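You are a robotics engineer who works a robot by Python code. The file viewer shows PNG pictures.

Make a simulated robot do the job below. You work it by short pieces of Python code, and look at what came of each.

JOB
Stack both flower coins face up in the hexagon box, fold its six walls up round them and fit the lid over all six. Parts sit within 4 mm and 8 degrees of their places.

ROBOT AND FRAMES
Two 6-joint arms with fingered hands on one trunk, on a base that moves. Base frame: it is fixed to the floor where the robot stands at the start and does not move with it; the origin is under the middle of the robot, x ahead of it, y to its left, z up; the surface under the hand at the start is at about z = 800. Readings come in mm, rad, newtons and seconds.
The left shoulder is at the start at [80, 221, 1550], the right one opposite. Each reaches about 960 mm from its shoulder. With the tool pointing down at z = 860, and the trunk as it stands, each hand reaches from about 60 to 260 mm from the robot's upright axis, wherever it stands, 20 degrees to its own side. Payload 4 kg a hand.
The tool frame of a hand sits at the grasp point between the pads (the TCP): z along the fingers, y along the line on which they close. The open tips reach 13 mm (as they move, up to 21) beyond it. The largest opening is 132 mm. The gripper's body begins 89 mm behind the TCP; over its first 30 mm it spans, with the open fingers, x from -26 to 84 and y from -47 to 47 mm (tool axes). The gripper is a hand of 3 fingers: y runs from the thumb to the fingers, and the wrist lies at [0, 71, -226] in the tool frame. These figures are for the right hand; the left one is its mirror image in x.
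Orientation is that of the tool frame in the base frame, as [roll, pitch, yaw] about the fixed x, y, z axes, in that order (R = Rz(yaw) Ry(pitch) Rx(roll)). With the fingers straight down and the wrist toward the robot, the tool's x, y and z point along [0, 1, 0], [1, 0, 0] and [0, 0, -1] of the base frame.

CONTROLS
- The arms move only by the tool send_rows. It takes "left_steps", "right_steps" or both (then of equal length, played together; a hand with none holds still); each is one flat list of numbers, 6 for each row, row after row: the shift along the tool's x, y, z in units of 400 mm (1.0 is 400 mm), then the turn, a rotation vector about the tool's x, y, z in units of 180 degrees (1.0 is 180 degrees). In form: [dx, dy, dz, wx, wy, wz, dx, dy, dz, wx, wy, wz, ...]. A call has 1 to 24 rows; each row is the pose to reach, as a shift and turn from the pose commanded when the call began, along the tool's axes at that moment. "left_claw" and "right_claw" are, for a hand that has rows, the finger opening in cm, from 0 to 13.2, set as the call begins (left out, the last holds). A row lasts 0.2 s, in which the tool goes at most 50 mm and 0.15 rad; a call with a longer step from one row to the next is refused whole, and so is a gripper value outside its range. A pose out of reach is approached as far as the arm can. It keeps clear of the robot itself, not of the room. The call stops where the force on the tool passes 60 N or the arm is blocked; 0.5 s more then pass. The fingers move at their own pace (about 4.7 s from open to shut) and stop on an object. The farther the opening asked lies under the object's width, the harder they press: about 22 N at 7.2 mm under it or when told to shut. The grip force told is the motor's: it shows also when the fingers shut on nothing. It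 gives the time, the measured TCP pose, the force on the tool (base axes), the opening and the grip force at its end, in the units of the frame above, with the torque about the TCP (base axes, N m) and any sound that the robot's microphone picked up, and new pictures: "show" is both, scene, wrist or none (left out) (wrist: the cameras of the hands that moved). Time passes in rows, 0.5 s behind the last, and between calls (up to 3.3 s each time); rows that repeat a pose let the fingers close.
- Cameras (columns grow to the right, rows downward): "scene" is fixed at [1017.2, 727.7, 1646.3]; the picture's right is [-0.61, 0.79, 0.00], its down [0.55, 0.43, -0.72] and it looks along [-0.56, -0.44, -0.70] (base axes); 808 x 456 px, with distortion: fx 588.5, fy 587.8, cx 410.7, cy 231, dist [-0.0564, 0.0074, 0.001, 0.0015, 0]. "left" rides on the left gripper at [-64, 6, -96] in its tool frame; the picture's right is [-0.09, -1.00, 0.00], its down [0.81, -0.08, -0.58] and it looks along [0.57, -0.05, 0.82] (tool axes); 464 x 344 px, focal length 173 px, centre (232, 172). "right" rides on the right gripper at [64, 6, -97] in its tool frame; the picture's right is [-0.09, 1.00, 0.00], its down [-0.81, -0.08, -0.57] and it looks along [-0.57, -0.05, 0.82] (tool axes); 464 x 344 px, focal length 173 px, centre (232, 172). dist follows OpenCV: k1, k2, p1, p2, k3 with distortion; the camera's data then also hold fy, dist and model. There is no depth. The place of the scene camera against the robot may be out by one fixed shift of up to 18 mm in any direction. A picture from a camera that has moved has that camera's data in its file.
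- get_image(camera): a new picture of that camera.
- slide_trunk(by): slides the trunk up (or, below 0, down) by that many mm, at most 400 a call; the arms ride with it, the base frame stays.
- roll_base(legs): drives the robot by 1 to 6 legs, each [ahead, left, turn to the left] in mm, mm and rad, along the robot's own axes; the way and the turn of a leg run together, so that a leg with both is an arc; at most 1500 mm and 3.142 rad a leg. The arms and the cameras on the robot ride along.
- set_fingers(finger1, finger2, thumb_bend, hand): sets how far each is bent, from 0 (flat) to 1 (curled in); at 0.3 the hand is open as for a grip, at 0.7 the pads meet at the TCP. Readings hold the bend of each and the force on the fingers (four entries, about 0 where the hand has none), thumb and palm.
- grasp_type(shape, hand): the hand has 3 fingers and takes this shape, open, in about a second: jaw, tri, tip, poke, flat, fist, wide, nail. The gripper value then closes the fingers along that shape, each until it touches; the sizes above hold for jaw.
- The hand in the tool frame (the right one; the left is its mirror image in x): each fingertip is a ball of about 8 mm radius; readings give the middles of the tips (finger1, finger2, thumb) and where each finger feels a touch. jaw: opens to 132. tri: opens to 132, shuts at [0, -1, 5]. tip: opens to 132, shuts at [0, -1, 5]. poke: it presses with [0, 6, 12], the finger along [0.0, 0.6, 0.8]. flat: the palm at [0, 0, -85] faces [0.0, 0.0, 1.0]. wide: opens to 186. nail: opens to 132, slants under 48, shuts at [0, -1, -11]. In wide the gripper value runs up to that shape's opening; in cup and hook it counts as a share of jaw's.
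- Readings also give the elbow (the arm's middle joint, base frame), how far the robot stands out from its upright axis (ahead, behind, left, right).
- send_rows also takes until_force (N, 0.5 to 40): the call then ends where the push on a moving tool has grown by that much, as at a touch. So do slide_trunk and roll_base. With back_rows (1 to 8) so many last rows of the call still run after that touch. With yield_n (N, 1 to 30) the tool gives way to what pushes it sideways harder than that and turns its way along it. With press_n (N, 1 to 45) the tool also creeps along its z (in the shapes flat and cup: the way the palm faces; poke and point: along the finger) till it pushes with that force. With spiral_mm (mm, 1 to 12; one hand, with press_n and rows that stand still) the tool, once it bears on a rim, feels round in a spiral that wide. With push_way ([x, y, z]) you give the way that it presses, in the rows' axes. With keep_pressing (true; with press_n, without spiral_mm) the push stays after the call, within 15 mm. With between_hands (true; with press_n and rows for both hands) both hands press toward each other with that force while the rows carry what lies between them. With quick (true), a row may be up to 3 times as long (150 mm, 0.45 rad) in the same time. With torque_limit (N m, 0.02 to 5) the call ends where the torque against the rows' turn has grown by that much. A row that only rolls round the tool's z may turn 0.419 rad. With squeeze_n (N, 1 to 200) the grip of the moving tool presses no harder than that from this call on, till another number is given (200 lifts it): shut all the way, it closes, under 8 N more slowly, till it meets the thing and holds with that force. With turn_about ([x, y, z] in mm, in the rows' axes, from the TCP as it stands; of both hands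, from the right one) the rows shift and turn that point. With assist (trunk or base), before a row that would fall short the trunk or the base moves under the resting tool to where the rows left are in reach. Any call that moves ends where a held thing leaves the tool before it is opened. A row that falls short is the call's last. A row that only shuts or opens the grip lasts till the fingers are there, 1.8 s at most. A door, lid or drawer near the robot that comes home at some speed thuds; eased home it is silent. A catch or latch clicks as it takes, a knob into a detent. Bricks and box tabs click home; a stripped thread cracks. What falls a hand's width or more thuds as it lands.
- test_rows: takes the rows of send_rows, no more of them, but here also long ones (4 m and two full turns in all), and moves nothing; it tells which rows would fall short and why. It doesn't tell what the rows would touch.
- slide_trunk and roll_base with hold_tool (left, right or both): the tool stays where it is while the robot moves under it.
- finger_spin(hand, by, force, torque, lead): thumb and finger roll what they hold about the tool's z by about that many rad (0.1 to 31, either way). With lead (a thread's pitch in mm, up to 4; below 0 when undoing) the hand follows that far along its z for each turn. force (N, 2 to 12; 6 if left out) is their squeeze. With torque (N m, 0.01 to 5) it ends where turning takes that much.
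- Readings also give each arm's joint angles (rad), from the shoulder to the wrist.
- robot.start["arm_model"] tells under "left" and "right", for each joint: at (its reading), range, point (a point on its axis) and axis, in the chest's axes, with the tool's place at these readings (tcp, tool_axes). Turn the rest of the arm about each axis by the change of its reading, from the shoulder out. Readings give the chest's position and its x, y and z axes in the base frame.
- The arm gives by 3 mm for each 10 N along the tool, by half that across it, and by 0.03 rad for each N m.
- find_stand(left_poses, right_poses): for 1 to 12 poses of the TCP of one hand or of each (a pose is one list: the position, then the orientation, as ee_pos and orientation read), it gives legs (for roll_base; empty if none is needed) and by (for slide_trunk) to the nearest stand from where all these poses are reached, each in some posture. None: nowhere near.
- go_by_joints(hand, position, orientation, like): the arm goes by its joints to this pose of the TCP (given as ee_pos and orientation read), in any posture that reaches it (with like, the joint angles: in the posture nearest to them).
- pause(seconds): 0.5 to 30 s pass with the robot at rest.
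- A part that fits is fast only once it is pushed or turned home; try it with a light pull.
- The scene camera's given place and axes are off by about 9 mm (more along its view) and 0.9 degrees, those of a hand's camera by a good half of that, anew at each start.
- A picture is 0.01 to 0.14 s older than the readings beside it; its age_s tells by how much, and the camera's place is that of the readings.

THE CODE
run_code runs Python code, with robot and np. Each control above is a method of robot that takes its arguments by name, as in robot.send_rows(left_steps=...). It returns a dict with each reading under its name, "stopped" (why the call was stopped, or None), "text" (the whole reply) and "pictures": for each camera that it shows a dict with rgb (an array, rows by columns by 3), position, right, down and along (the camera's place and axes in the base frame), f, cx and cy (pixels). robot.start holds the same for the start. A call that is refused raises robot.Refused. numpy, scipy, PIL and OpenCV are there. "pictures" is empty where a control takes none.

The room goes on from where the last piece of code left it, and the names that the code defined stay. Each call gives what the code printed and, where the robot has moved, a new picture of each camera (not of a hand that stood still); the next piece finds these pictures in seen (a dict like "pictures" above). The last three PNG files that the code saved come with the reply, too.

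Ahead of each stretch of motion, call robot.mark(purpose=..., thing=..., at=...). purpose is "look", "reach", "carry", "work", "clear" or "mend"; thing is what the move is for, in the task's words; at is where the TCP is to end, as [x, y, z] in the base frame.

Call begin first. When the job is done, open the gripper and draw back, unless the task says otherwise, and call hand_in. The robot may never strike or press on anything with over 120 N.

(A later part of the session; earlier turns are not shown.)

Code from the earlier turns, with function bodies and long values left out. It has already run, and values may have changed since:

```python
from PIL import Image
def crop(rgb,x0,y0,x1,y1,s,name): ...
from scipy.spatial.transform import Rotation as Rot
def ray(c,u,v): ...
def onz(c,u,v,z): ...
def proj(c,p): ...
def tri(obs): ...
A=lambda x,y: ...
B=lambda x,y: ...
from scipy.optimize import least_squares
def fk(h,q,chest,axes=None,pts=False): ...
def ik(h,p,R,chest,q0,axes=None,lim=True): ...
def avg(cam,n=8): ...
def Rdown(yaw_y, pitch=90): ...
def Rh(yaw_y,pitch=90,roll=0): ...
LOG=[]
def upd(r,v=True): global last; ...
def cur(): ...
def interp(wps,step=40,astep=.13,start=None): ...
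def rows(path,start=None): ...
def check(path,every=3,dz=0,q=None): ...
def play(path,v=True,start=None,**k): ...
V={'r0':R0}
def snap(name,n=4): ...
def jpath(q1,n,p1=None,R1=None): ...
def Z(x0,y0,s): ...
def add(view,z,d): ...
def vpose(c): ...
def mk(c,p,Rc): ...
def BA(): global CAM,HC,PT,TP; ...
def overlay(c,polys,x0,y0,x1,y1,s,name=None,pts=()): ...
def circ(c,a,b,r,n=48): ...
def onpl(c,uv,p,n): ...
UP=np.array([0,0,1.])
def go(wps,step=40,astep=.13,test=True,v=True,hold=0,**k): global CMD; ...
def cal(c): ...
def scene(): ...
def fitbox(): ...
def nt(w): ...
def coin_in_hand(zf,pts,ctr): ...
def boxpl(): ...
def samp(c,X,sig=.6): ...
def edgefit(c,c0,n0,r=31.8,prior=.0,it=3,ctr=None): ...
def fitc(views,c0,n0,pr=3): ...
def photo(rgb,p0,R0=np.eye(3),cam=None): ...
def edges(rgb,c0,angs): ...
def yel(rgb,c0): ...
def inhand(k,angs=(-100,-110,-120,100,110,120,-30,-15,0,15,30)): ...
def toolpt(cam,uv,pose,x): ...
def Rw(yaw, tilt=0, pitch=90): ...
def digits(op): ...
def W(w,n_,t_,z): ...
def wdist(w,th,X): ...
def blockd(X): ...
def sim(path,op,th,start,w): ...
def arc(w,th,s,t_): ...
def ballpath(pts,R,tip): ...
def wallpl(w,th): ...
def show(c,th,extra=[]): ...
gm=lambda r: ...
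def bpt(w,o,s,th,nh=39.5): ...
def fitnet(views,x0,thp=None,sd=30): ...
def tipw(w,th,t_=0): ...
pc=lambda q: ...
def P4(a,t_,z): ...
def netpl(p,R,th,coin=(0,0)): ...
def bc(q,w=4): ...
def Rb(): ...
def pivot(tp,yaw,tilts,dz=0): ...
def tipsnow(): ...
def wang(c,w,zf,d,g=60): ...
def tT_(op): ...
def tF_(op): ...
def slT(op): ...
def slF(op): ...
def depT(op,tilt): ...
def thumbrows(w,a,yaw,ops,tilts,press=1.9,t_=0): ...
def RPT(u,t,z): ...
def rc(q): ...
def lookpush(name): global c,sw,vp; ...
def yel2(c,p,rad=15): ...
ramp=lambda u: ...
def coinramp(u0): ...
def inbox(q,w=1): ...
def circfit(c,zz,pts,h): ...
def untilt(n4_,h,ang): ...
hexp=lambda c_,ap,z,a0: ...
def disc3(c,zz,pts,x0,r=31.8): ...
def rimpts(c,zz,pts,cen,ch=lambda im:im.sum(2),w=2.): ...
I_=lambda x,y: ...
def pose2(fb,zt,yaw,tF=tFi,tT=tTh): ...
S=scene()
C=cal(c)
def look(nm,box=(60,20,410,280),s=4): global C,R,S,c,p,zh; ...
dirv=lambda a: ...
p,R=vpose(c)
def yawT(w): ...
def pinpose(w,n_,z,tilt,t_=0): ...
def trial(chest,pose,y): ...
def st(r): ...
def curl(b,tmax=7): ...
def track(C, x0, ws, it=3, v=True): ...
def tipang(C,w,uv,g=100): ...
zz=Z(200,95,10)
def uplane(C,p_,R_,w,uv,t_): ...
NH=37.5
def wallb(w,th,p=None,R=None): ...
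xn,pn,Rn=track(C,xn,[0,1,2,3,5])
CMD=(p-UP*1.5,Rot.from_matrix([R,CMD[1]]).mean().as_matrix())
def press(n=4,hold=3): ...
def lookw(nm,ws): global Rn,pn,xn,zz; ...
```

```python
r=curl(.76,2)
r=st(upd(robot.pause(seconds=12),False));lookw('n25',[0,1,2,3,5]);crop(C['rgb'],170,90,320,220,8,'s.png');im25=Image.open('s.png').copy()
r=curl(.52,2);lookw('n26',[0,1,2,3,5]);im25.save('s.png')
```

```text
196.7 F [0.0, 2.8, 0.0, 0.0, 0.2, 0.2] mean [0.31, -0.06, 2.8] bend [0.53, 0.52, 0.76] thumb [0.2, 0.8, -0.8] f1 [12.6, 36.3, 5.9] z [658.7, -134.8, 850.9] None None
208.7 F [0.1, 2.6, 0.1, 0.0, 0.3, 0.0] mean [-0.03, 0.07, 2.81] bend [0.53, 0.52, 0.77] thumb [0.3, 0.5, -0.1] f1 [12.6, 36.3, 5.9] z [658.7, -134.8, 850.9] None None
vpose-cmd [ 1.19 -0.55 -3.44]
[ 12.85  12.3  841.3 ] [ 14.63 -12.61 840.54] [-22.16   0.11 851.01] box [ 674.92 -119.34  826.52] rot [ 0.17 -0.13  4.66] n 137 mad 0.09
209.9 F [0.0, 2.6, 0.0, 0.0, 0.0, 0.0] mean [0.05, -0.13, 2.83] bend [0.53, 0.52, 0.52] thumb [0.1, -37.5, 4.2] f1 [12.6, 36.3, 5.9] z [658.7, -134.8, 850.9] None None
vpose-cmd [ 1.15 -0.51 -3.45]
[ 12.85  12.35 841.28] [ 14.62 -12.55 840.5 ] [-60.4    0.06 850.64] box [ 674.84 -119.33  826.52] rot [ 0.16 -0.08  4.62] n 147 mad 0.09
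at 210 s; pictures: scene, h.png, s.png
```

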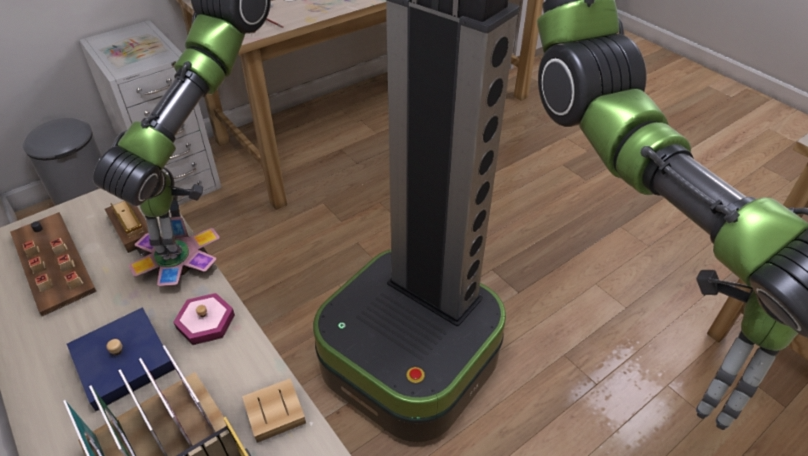

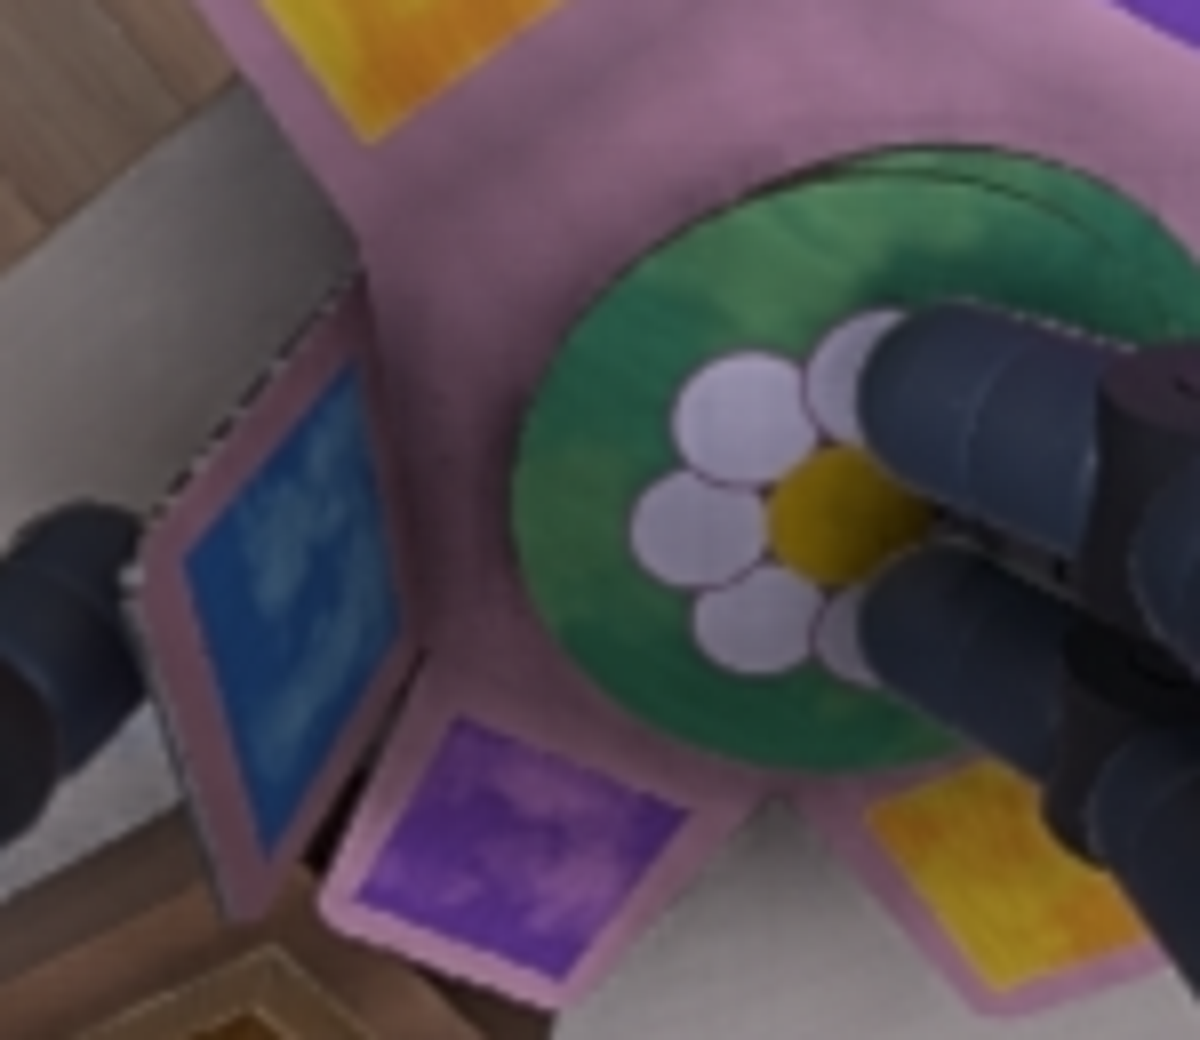

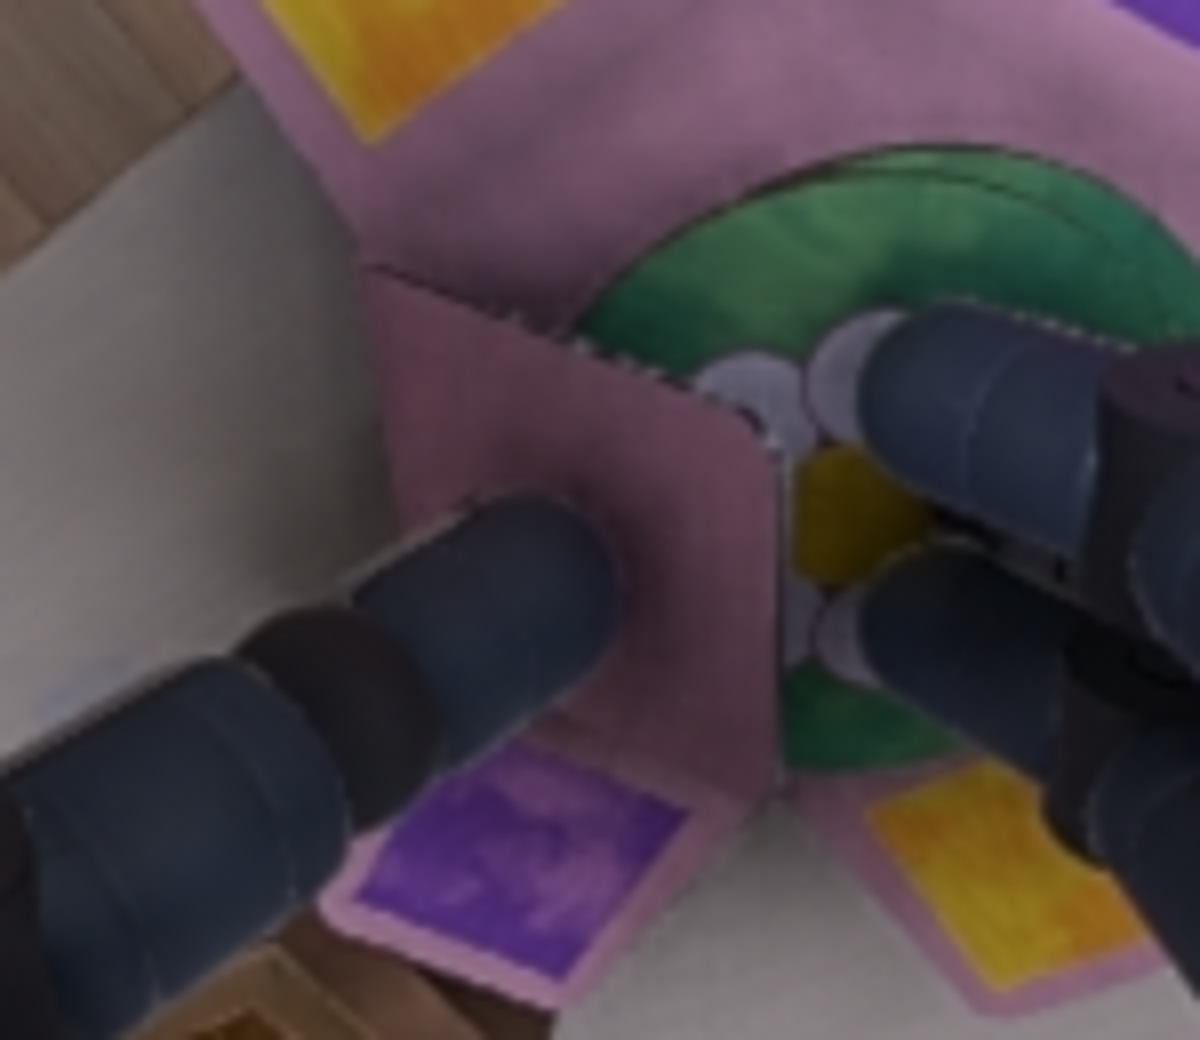

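```python
print(wang(C,4,zz,{(1,-1):(183,565),(1,1):(265,863),(0,-1):(354,358),(0,1):(401,628)}),tipang(C,4,zz(172,750),70),tipang(C,4,zz(783,600)))
for nm in V:
    try:
        Ci=cal(V[nm]);uv=proj(Ci,np.array([735.5,43.5,820.]))[0]
        if 0<uv[0]<464 and 0<uv[1]<344 and (np.array([735.5,43.5,820.])-Ci['position'])@Ci['along']>0: print(nm,uv,Ci['position'],np.linalg.norm(np.array([735.5,43.5,820.])-Ci['position']).round())
    except Exception as e: print(nm,e)
crop(V['n4']['rgb'],290,0,450,150,8,'h.png');crop(S['rgb'],165,285,245,355,14,'s.png')
```

```text
(np.float64(80.1), array([-0.2, -0.1,  0.1,  0.4,  0.4,  0. ,  0.4,  0.1])) 79.4 137.5
r2 [368.77 105.65] [ 637.97  309.18 1079.78] 384.0
r3 [368.52 106.08] [ 638.36  308.94 1080.12] 384.0
r4 [431.67 151.48] [622.49 331.17 921.36] 325.0
r7 [ 69.89 158.93] [ 744.43 -145.15  968.83] 240.0
r8 [ 50.08 174.75] [ 746.23 -135.95  939.32] 216.0
r9 [ 48.77 173.66] [ 745.35 -137.03  940.01] 217.0
r11 [462.78 210.44] [693.04 297.66 945.82] 287.0
r12 [462.78 210.44] [693.04 297.66 945.82] 287.0
r17 [451.77 164.6 ] [708.85 317.11 904.61] 288.0
r18 [448.38 170.46] [711.46 318.48 905.59] 289.0
r19 [448.35 170.55] [711.45 318.47 905.69] 289.0
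r20 [435.44 184.83] [711.89 319.65 925.04] 296.0
r21 [ 59.07 170.88] [ 747.52 -137.22  948.09] 222.0
r22 [ 49.32 177.41] [ 747.4  -139.01  939.82] 219.0
w0 [126.01 178.56] [ 656.38 -219.46  954.55] 306.0
w1 [160.48 177.33] [ 693.97 -191.67  974.84] 285.0
w2 [160.48 177.33] [ 693.97 -191.67  974.84] 285.0
w3 [136.34 196.71] [ 691.17 -193.56  929.99] 265.0
w4 [ 82.58 216.24] [ 675.43 -208.53  952.04] 291.0
w5 [ 65.49 230.06] [ 670.94 -213.98  931.98] 288.0
w6 [ 38.28 226.71] [ 642.25 -232.6   932.91] 313.0
w7 [119.27 191.76] [ 682.17 -202.42  960.1 ] 288.0
w8 [102.14 218.88] [ 706.92 -179.67  943.35] 257.0
w9 [ 79.3 248. ] [ 731.63 -157.02  951.41] 240.0
w10 [ 79.29 248.02] [ 731.63 -157.01  951.41] 240.0
w11 [ 79.38 248.01] [ 731.68 -157.02  951.41] 240.0
w12 [ 79.38 248.01] [ 731.68 -157.02  951.41] 240.0
w13 [ 72.9  247.02] [ 725.94 -158.06  952.24] 241.0
w14 [ 72.6  249.33] [ 726.92 -158.92  950.73] 241.0
w15 [ 77.74 247.92] [ 730.6  -155.97  950.89] 239.0
w16 [ 78.34 248.28] [ 731.   -155.68  950.58] 238.0
w17 [ 38.86 257.59] [ 705.49 -178.69  950.37] 259.0
w18 [ 38.37 258.02] [ 705.41 -178.82  950.11] 259.0
w19 [ 38.37 258.02] [ 705.41 -178.82  950.11] 259.0
w20 [ 38.38 258.02] [ 705.41 -178.82  950.11] 259.0
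w21 [ 64.89 252.04] [ 719.99 -167.38  952.58] 250.0
w22 [ 83.21 251.63] [ 734.31 -154.51  947.68] 236.0
w23 [ 83.21 251.63] [ 734.31 -154.51  947.68] 236.0
m0 [143.45 216.07] [838.75 -60.76 973.95] 213.0
m1 [101.84 250.68] [818.   -80.79 935.69] 189.0
m2 [ 47.51 255.4 ] [ 796.03 -108.3   940.34] 203.0
n4 [370.08  85.05] [638.58 -71.29 956.66] 203.0
at 210 s; pictures: h.png, s.png
```

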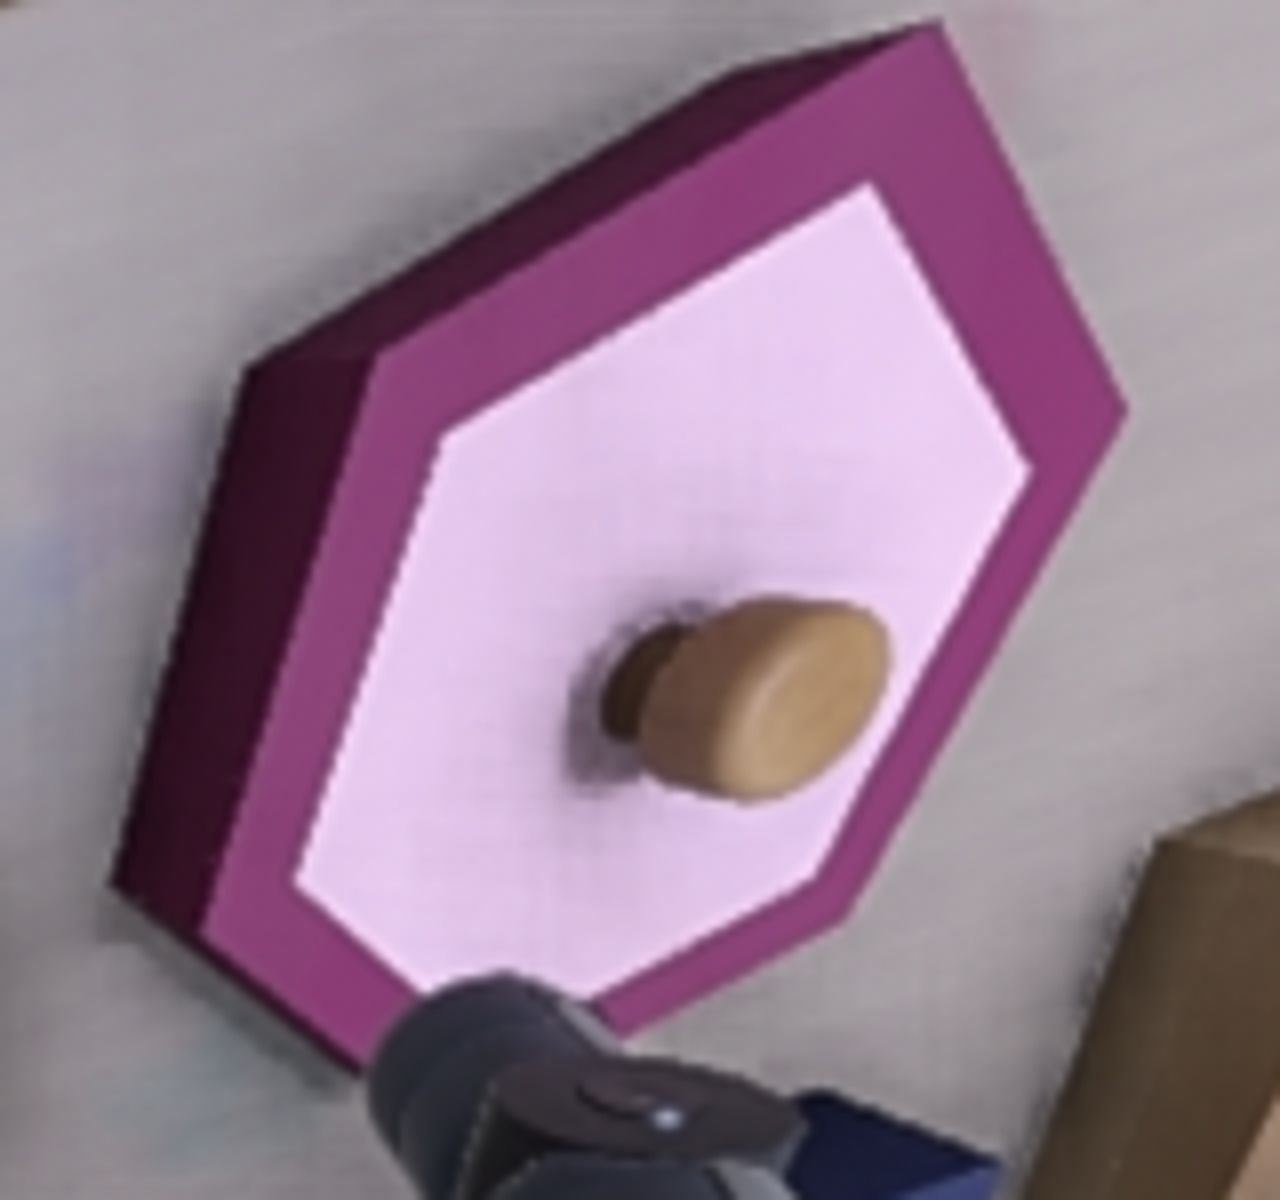

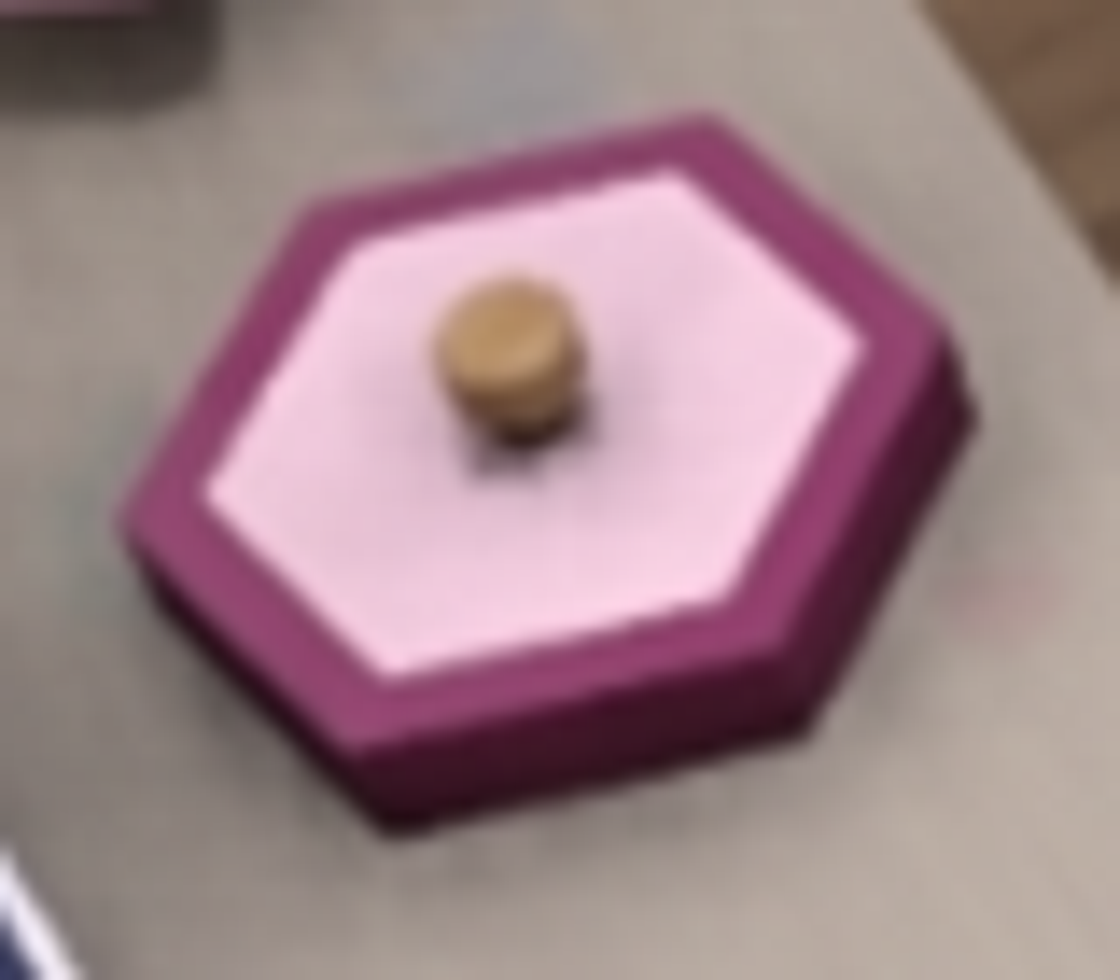

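```python
import time;t0=time.time()
r=curl(.76,2)
r=st(upd(robot.pause(seconds=30),False));lookw('n27',[0,1,2,3,5]);crop(C['rgb'],170,90,320,220,8,'s.png');im25=Image.open('s.png').copy()
r=curl(.52,2); lookw('n28',[0,1,2,3,5]); im25.save('s.png'); print(time.time()-t0)
```

```text
211.0 F [0.0, 2.8, 0.0, 0.0, 0.2, 0.0] mean [-0.03, -0.12, 2.57] bend [0.53, 0.52, 0.75] thumb [-0.1, -1.8, 0.4] f1 [12.6, 36.3, 5.9] z [658.7, -134.8, 850.9] None None
241.1 F [0.1, 2.7, 0.0, 0.0, 0.3, 0.0] mean [-0.03, -0.09, 2.74] bend [0.53, 0.52, 0.75] thumb [0.6, 0.0, 0.0] f1 [12.6, 36.3, 5.9] z [658.7, -134.8, 850.9] None None
vpose-cmd [ 1.14 -0.49 -3.49]
[ 12.87  12.38 841.28] [ 14.64 -12.53 840.49] [-22.66   0.49 850.91] box [ 674.99 -119.13  826.51] rot [ 0.24 -0.08  4.56] n 139 mad 0.08
242.2 F [0.1, 2.8, 0.0, 0.0, 0.1, 0.1] mean [-0.01, -0.03, 2.7] bend [0.53, 0.52, 0.52] thumb [-0.4, -37.3, 3.7] f1 [12.6, 36.3, 5.9] z [658.7, -134.8, 850.9] None None
vpose-cmd [ 1.24 -0.48 -3.43]
[ 12.95  12.31 841.34] [ 14.73 -12.6  840.59] [-60.07  -0.51 851.09] box [ 675.08 -119.18  826.59] rot [ 0.17 -0.17  4.58] n 147 mad 0.08
22.50675129890442
at 242 s; pictures: scene, h.png, s.png
```

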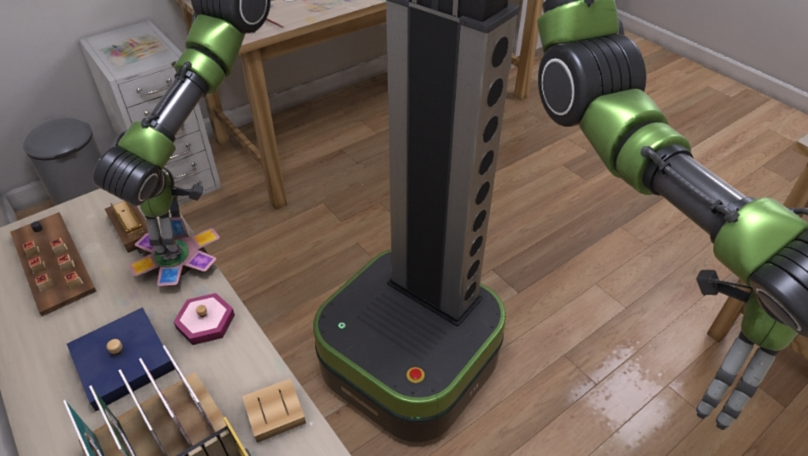

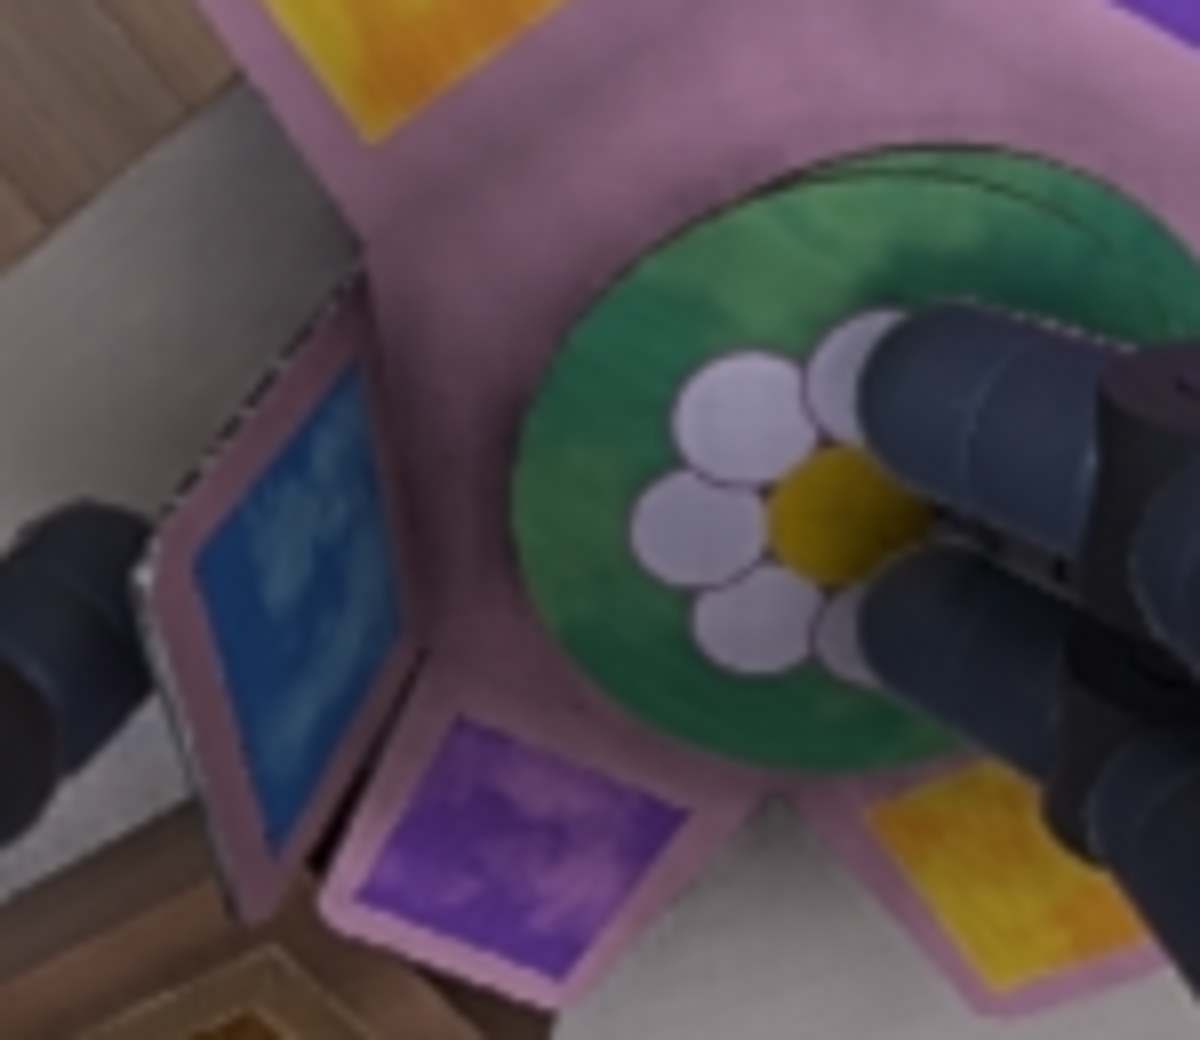

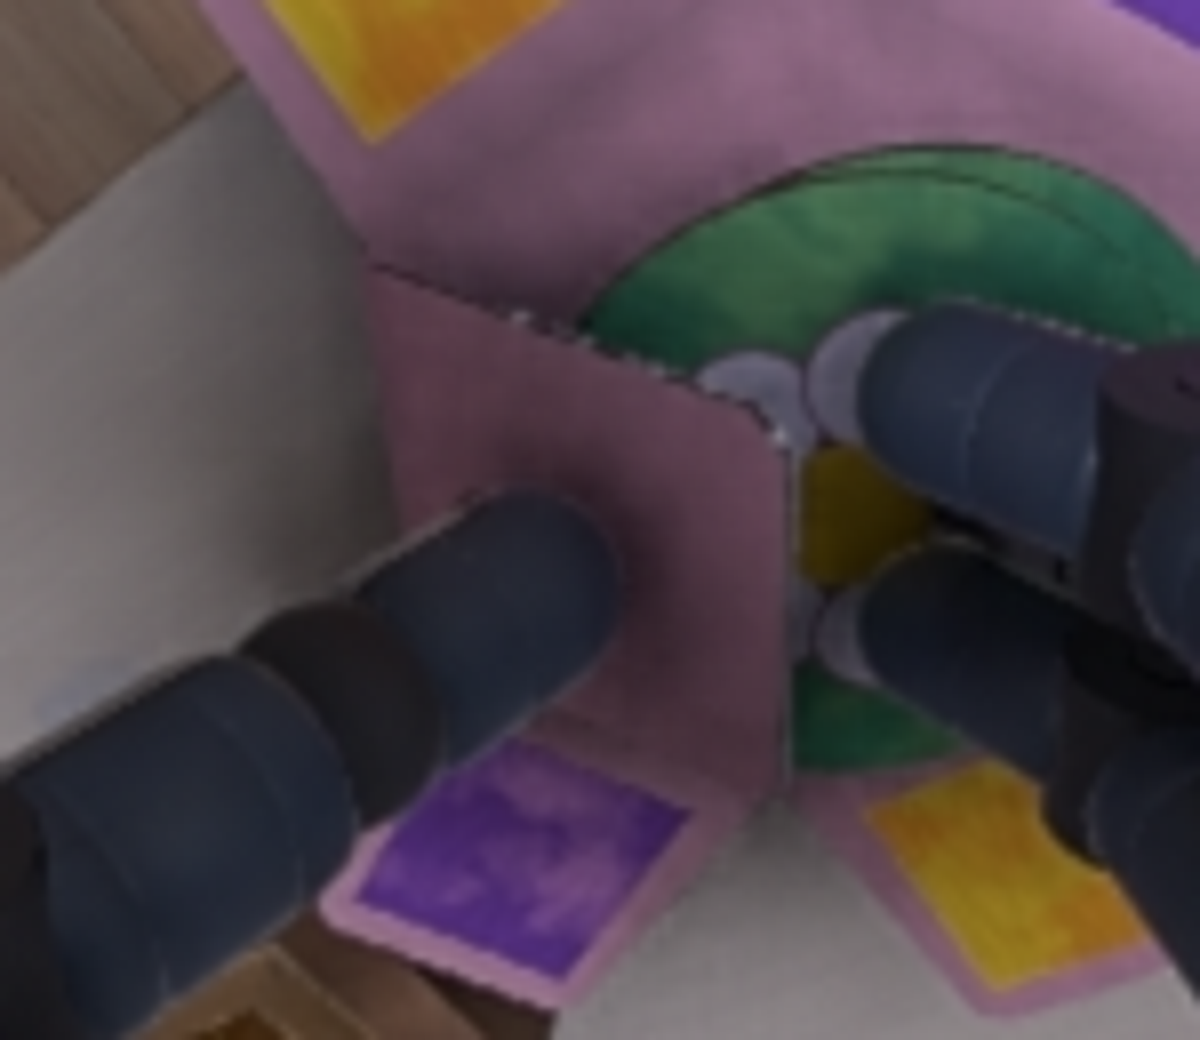

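```python
print(wang(C,4,zz,{(1,-1):(193,565),(1,1):(273,864),(0,-1):(358,358),(0,1):(403,628)}))
a=circfit(C,zz,[(512,500),(540,385),(620,280),(740,205),(880,168),(1000,180),(1090,225),(540,620),(640,725),(790,772),(900,765)],6);b=circfit(C,zz,[(830,160),(930,143),(1030,152),(1120,190),(1190,245)],3);print(a,b)
def cang(d,h=6.6): g=NH-31.8+d;return 180-np.degrees(np.arctan2(h,g)+np.arcsin(.6/np.hypot(g,h)))
print(cang(a[0][0]))
r=curl(.76,2)
CMD=(p-UP*.9,Rot.from_matrix([R,CMD[1]]).mean().as_matrix());tC=np.array([0,38.5,14.5])
def roll(d,n=3,hold=3,step=3):
    pw=CMD[0]+CMD[1]@tC;k=int(np.ceil(abs(d)/step));wps=[]
    for i in range(1,k+1): Ri=CMD[1]@Rot.from_euler('x',d*i/k,degrees=True).as_matrix();wps.append((pw-Ri@tC,Ri))
    return st(go(wps,hold=hold,v=False,press_n=n,keep_pressing=True,push_way=(CMD[1].T@-UP).tolist()))
r=roll(-8);lookw('n29',[0,1,2,3,5])
```

```text
(np.float64(80.9), array([-0.2, -0.1,  0.1,  0.4,  0.2, -0. ,  0.5,  0.1]))
(array([ 5.77, -3.99]), array([ 0.02, -0.19, -0.29, -0.18,  0.5 ,  0.69,  0.36,  0.38,  0.65,  0.41, -0.06])) (array([10.02, -2.71]), array([-0.07,  0.05,  0.1 , -0.09,  0.  ]))
147.47367989530133
243.4 F [0.0, 2.7, 0.0, 0.0, 0.2, 0.0] mean [0.16, 0.1, 2.54] bend [0.53, 0.52, 0.75] thumb [0.0, -0.3, -0.2] f1 [12.6, 36.3, 5.9] z [658.7, -134.8, 850.9] None None
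  read-cmd [-0.88 -0.36  0.23] [-0.02  0.13 -0.07]
245.3 F [0.1, 2.2, 0.1, 0.1, 0.6, 0.0] mean [-0.11, -0.03, 1.25] bend [0.53, 0.52, 0.72] thumb [0.3, 0.4, 1.0] f1 [12.6, 36.3, 5.9] z [656.0, -136.4, 845.0] 3 None
vpose-cmd [-0.77 -0.79  0.39]
[ 10.62  12.26 840.46] [ 12.47 -12.65 839.88] [-25.46   0.07 844.18] box [ 674.57 -119.39  825.73] rot [ 0.19 -0.12  4.61] n 144 mad 0.1
at 245 s; pictures: scene, right, s.png, h.png
```

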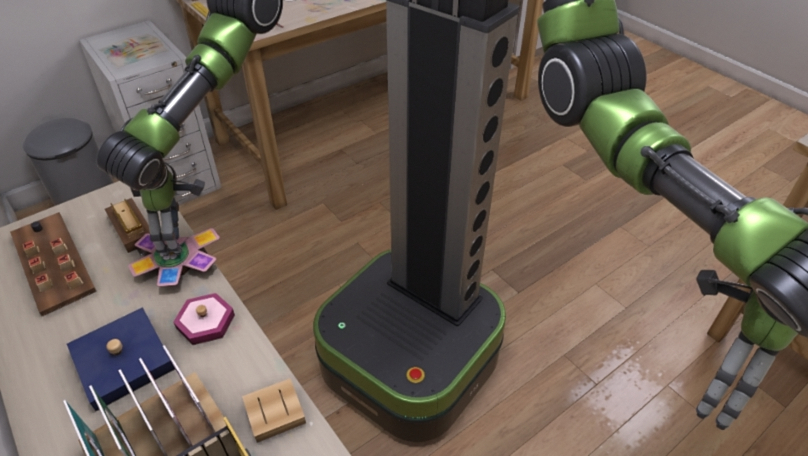

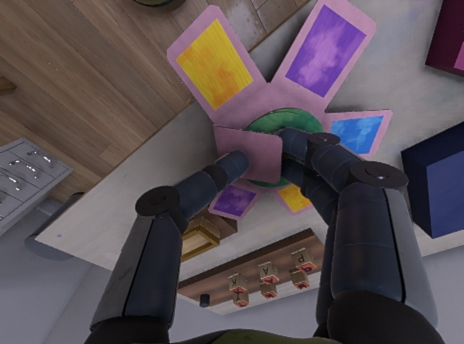

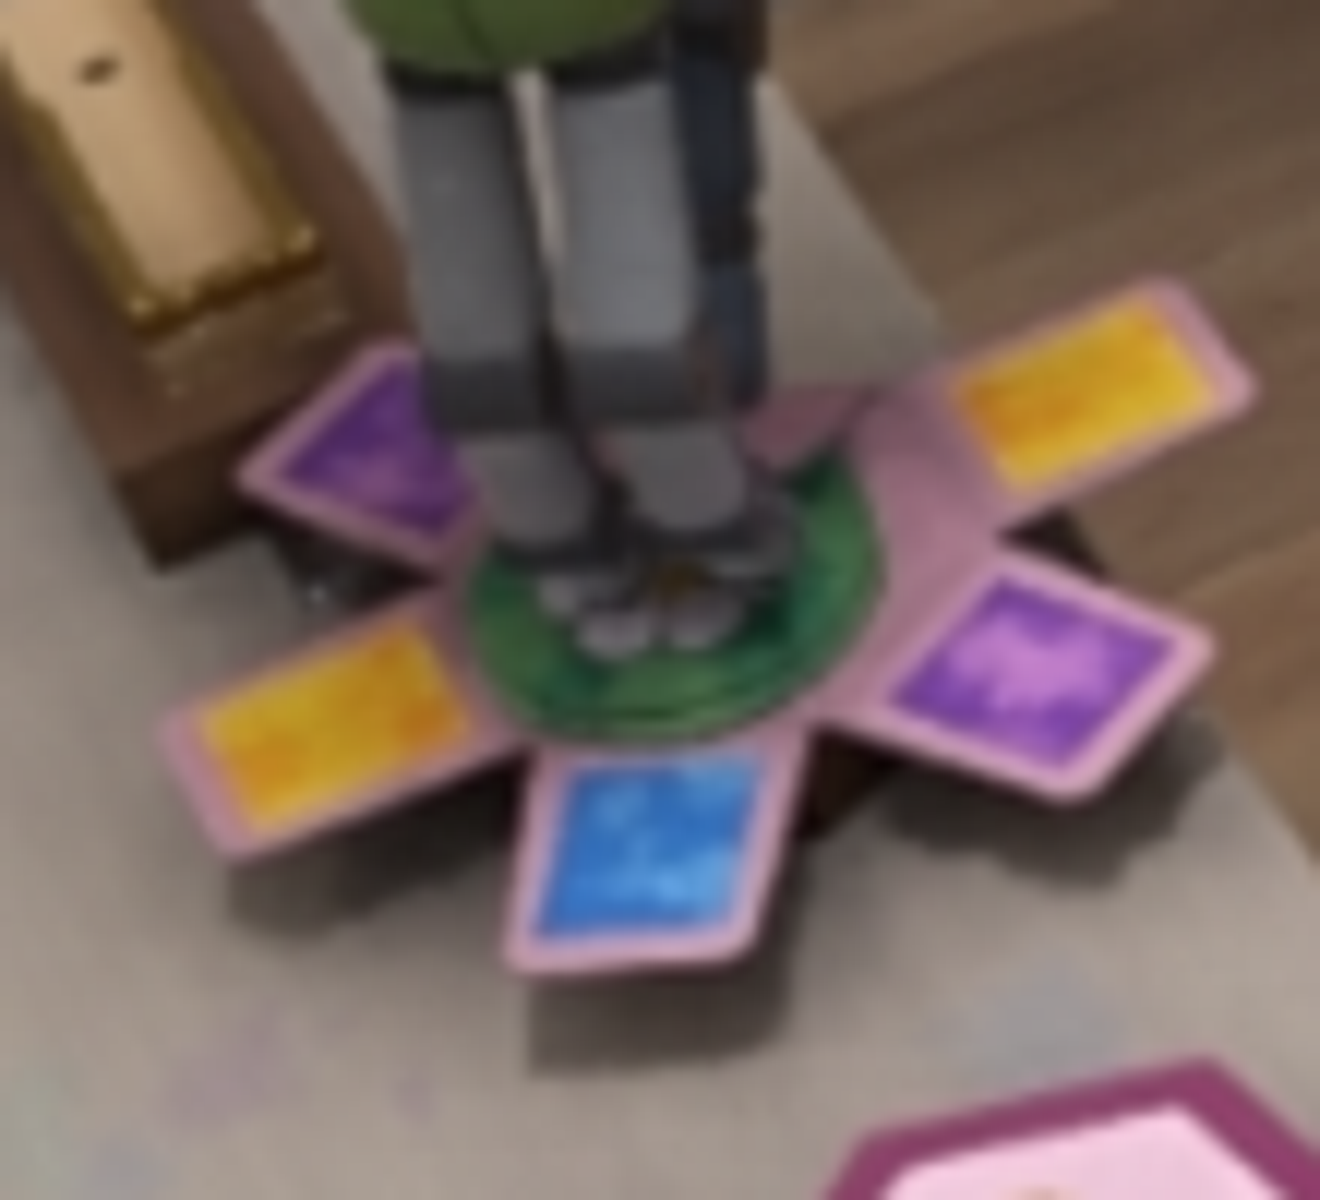

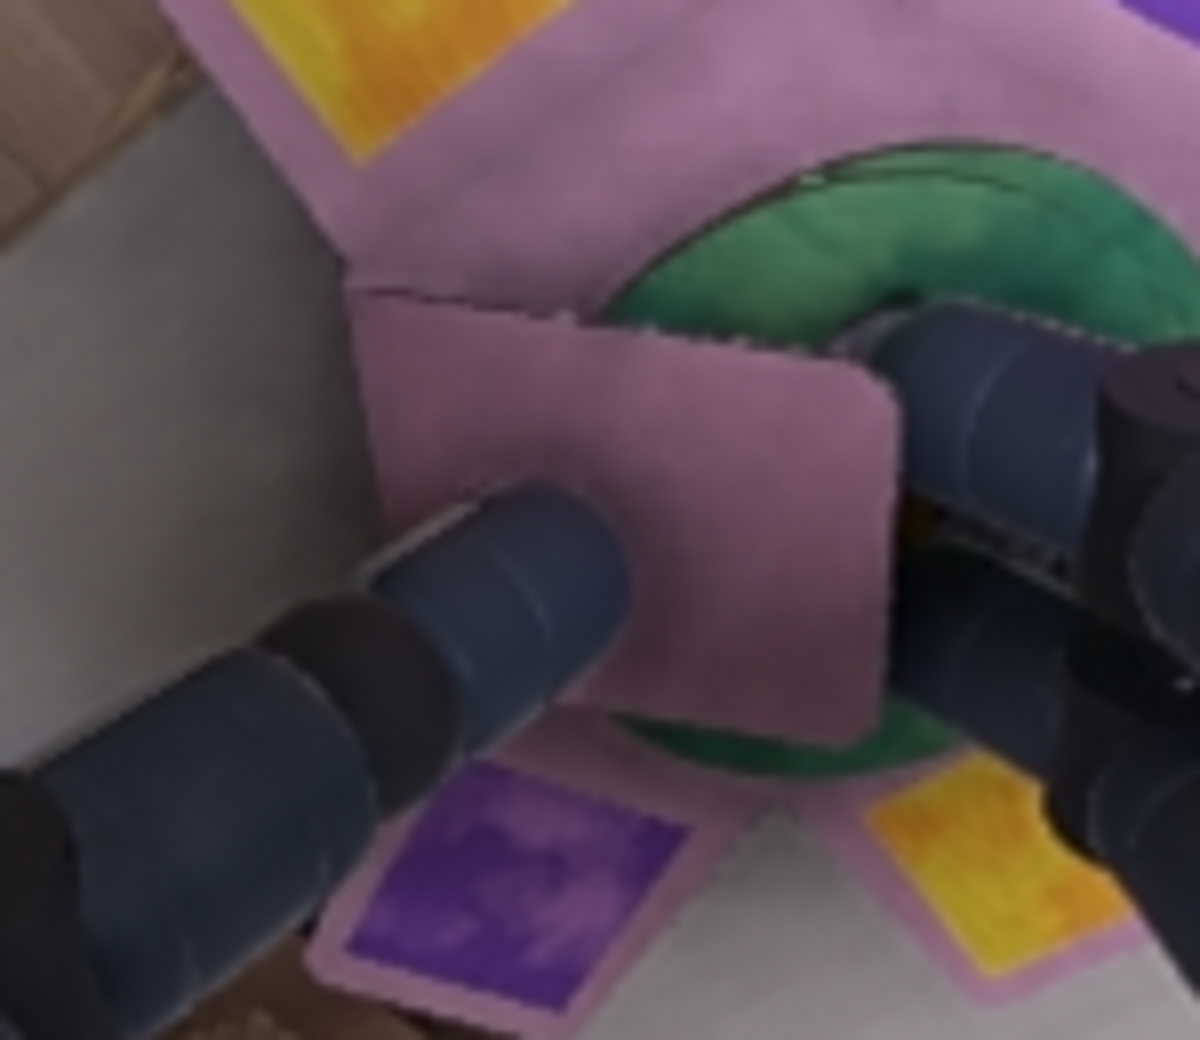

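```python
def wfit(C,w,uvs,g):
    def f(x):
        P=proj(C,np.array(wallb(w,x[0])));o=[]
        for uv in uvs:
            uv=np.array(uv);ds=[]
            for i in range(5):
                a,b=P[i],P[i+1];u=np.clip((uv-a)@(b-a)/((b-a)@(b-a)),0,1);ds.append(np.linalg.norm(a+u*(b-a)-uv))
            o.append(min(ds))
        return o
    s=least_squares(f,[g]);return s.x[0].round(1),s.fun.round(1)
print(wfit(C,4,[zz(898,450),zz(888,660),zz(830,358),zz(800,742)],148))
r=st(upd(robot.pause(seconds=6),False));lookw('n30',[0,1,2,3,5]);crop(C['rgb'],170,90,320,220,8,'s.png');im25=Image.open('s.png').copy()
r=curl(.52,2);lookw('n31',[0,1,2,3,5]);im25.save('s.png')
```

```text
(np.float64(149.6), array([0.9, 0.3, 0.4, 0.3]))
251.4 F [0.0, 2.0, 0.0, 0.0, 0.3, 0.0] mean [-0.19, -0.25, 2.52] bend [0.53, 0.52, 0.78] thumb [-0.8, 0.2, -0.9] f1 [11.5, 36.9, 6.1] z [656.2, -136.0, 844.9] 3 None
vpose-cmd [-0.62 -0.36  0.28]
[ 11.65  11.31 840.17] [ 12.87 -12.49 839.76] [-25.32  -0.83 845.96] box [ 674.64 -119.18  825.72] rot [ 0.23 -0.12  4.54] n 144 mad 0.1
252.7 F [0.1, 3.7, 0.0, 0.0, 0.0, 0.0] mean [0.17, -0.02, 3.45] bend [0.53, 0.52, 0.5] thumb [-0.1, -41.0, 4.0] f1 [11.5, 36.9, 6.1] z [656.0, -136.2, 844.6] None None
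253.2 F [0.1, 3.8, 0.1, 0.1, 0.0, 0.0] mean [0.49, 0.22, 4.18] bend [0.53, 0.52, 0.5] thumb [-0.2, -42.2, 4.8] f1 [11.5, 36.9, 6.1] z [656.0, -136.2, 844.6] None None
253.7 F [0.0, 3.9, 0.0, 0.0, 0.1, 0.0] mean [0.05, 0.25, 3.4] bend [0.53, 0.52, 0.5] thumb [-0.2, -42.2, 4.8] f1 [11.5, 36.9, 6.1] z [656.0, -136.2, 844.6] None None
254.2 F [0.0, 3.9, 0.1, 0.0, 0.0, 0.1] mean [-0.14, 0.28, 3.36] bend [0.53, 0.52, 0.5] thumb [-0.2, -42.2, 4.8] f1 [11.5, 36.9, 6.1] z [656.0, -136.2, 844.6] None None
254.8 F [0.0, 3.8, 0.0, 0.0, 0.1, 0.0] mean [0.06, 0.3, 3.84] bend [0.53, 0.52, 0.5] thumb [-0.2, -42.2, 4.8] f1 [11.5, 36.9, 6.1] z [656.0, -136.2, 844.6] None None
vpose-cmd [-0.42  0.04  0.34]
[ 12.07  11.47 840.28] [ 13.3  -12.34 839.92] [-67.07   0.05 838.82] box [ 675.02 -118.6   826.03] rot [ 0.13 -0.09  4.58] n 148 mad 0.1
at 255 s; pictures: scene, right, h.png, s.png
```

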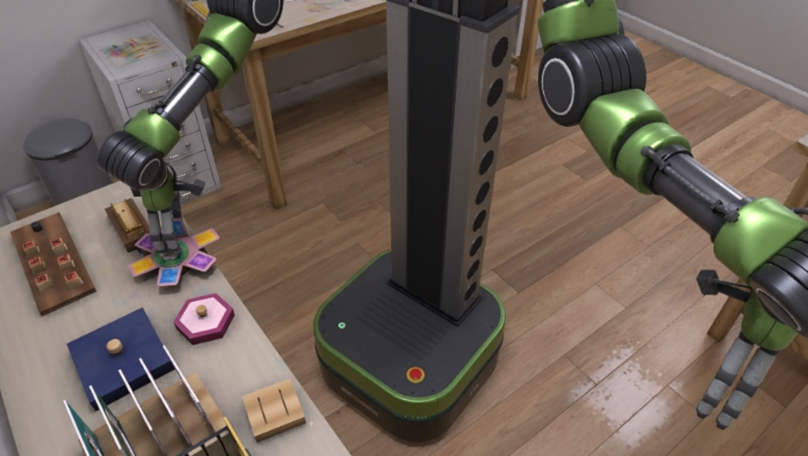

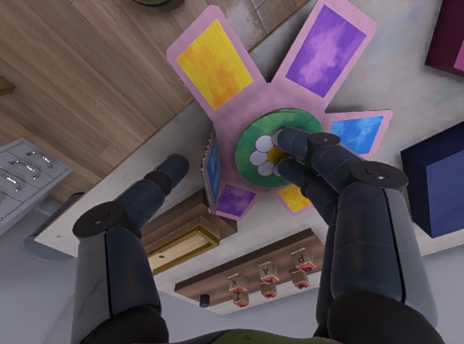

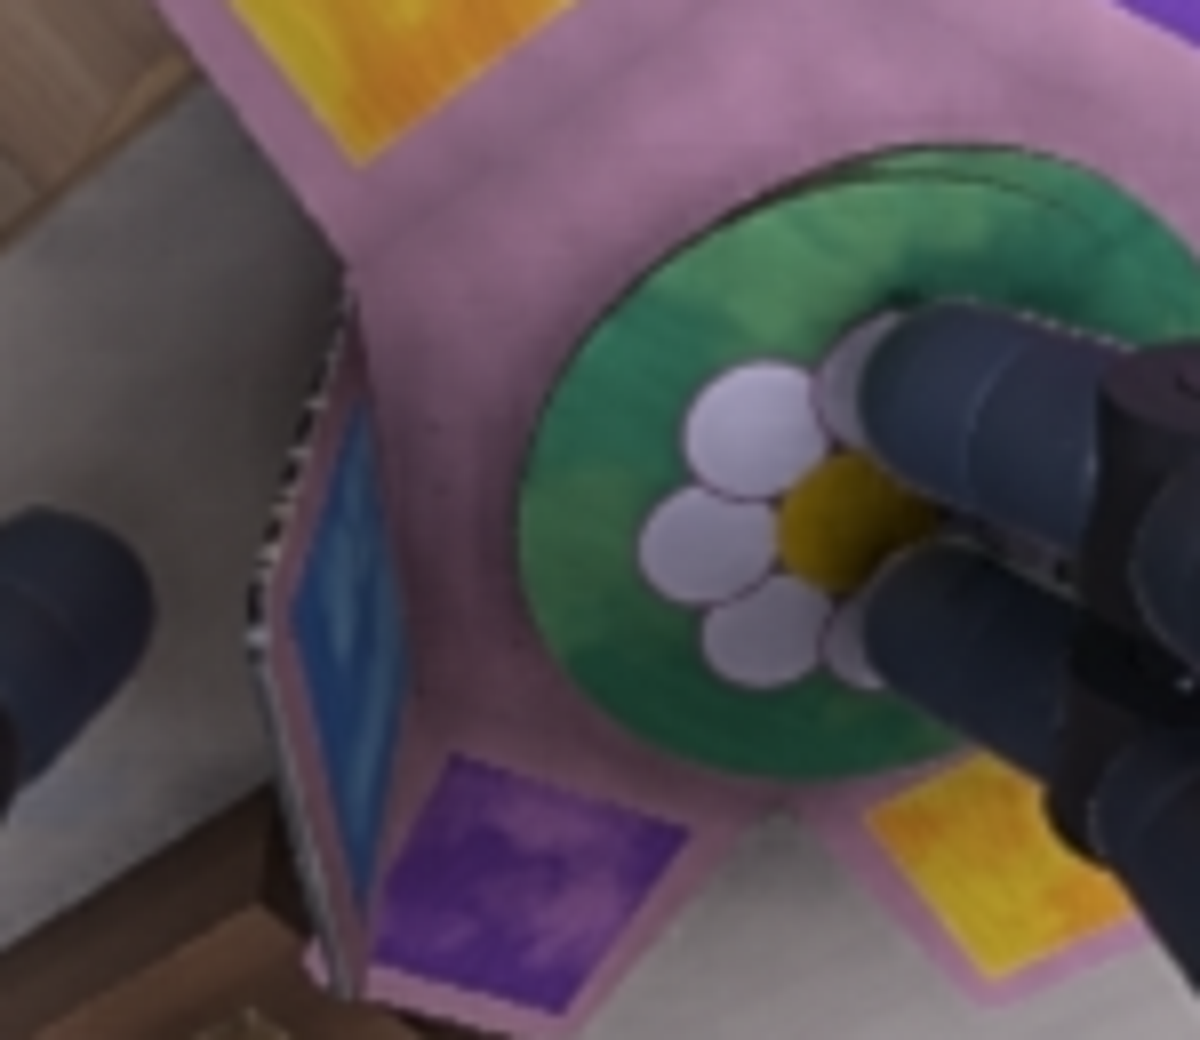

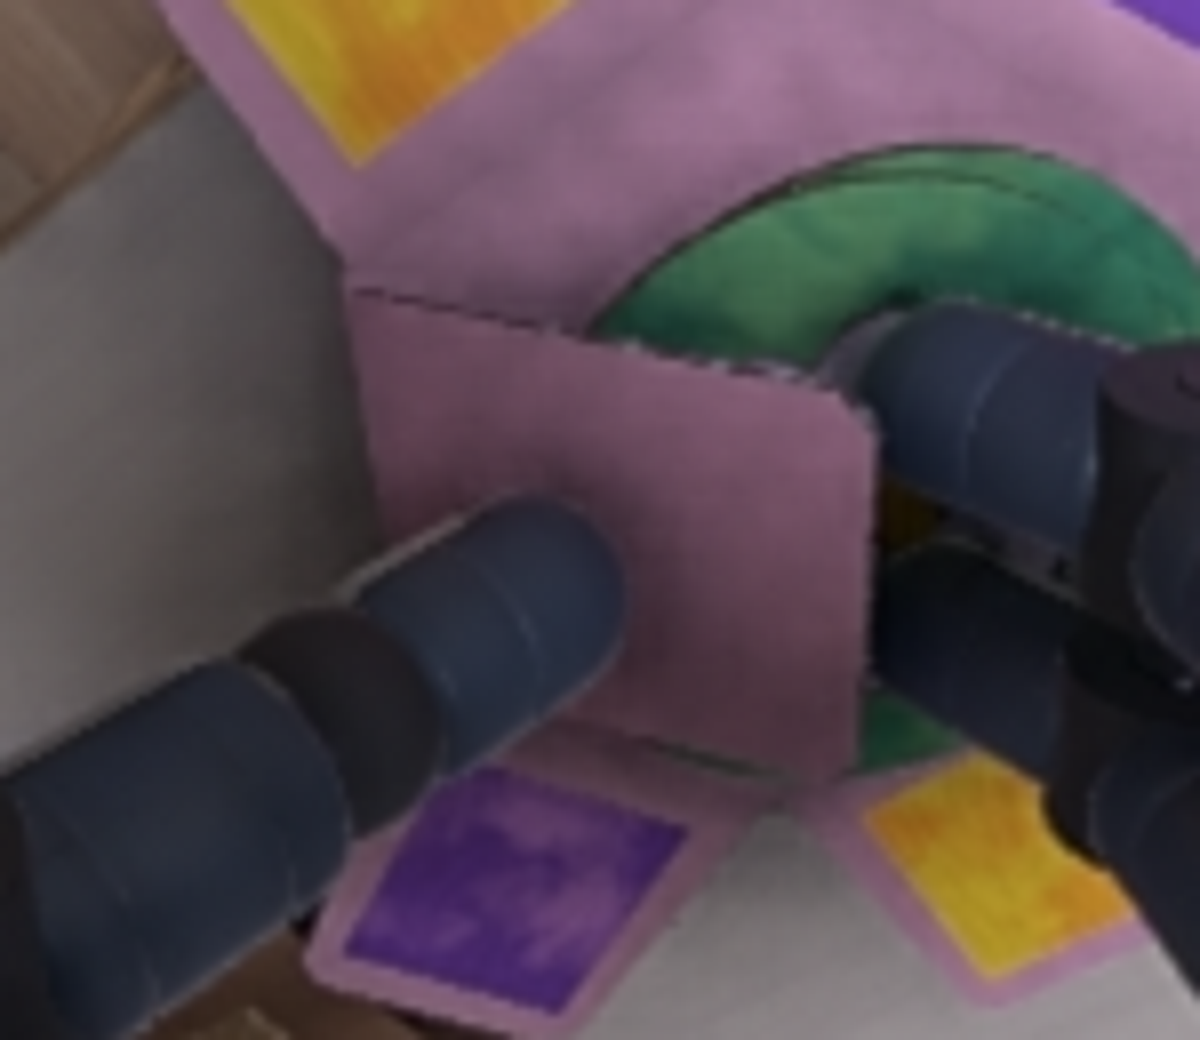

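```python
print(wang(C,4,zz,{(1,-1):(290,620),(1,1):(362,935),(0,-1):(361,395),(0,1):(410,660)},88),tipang(C,4,zz(296,820),88))
keep=pn,Rn;_,pn,Rn=track(cal(V['n30']),xn,[0,1,2,3,5]);print(wfit(cal(V['n30']),4,[zz(877,480),zz(865,700),zz(800,380),zz(760,778)],146));pn,Rn=keep
```

```text
(np.float64(84.7), array([-0.2, -0.1,  0. , -0.1,  0.5, -0.7,  0.4,  1.1])) 84.3
box [ 674.64 -119.18  825.72] rot [ 0.23 -0.12  4.54] n 144 mad 0.1
(np.float64(143.2), array([0.1, 0. , 1. , 0.9]))
at 255 s; pictures: none, as the robot has not moved
```

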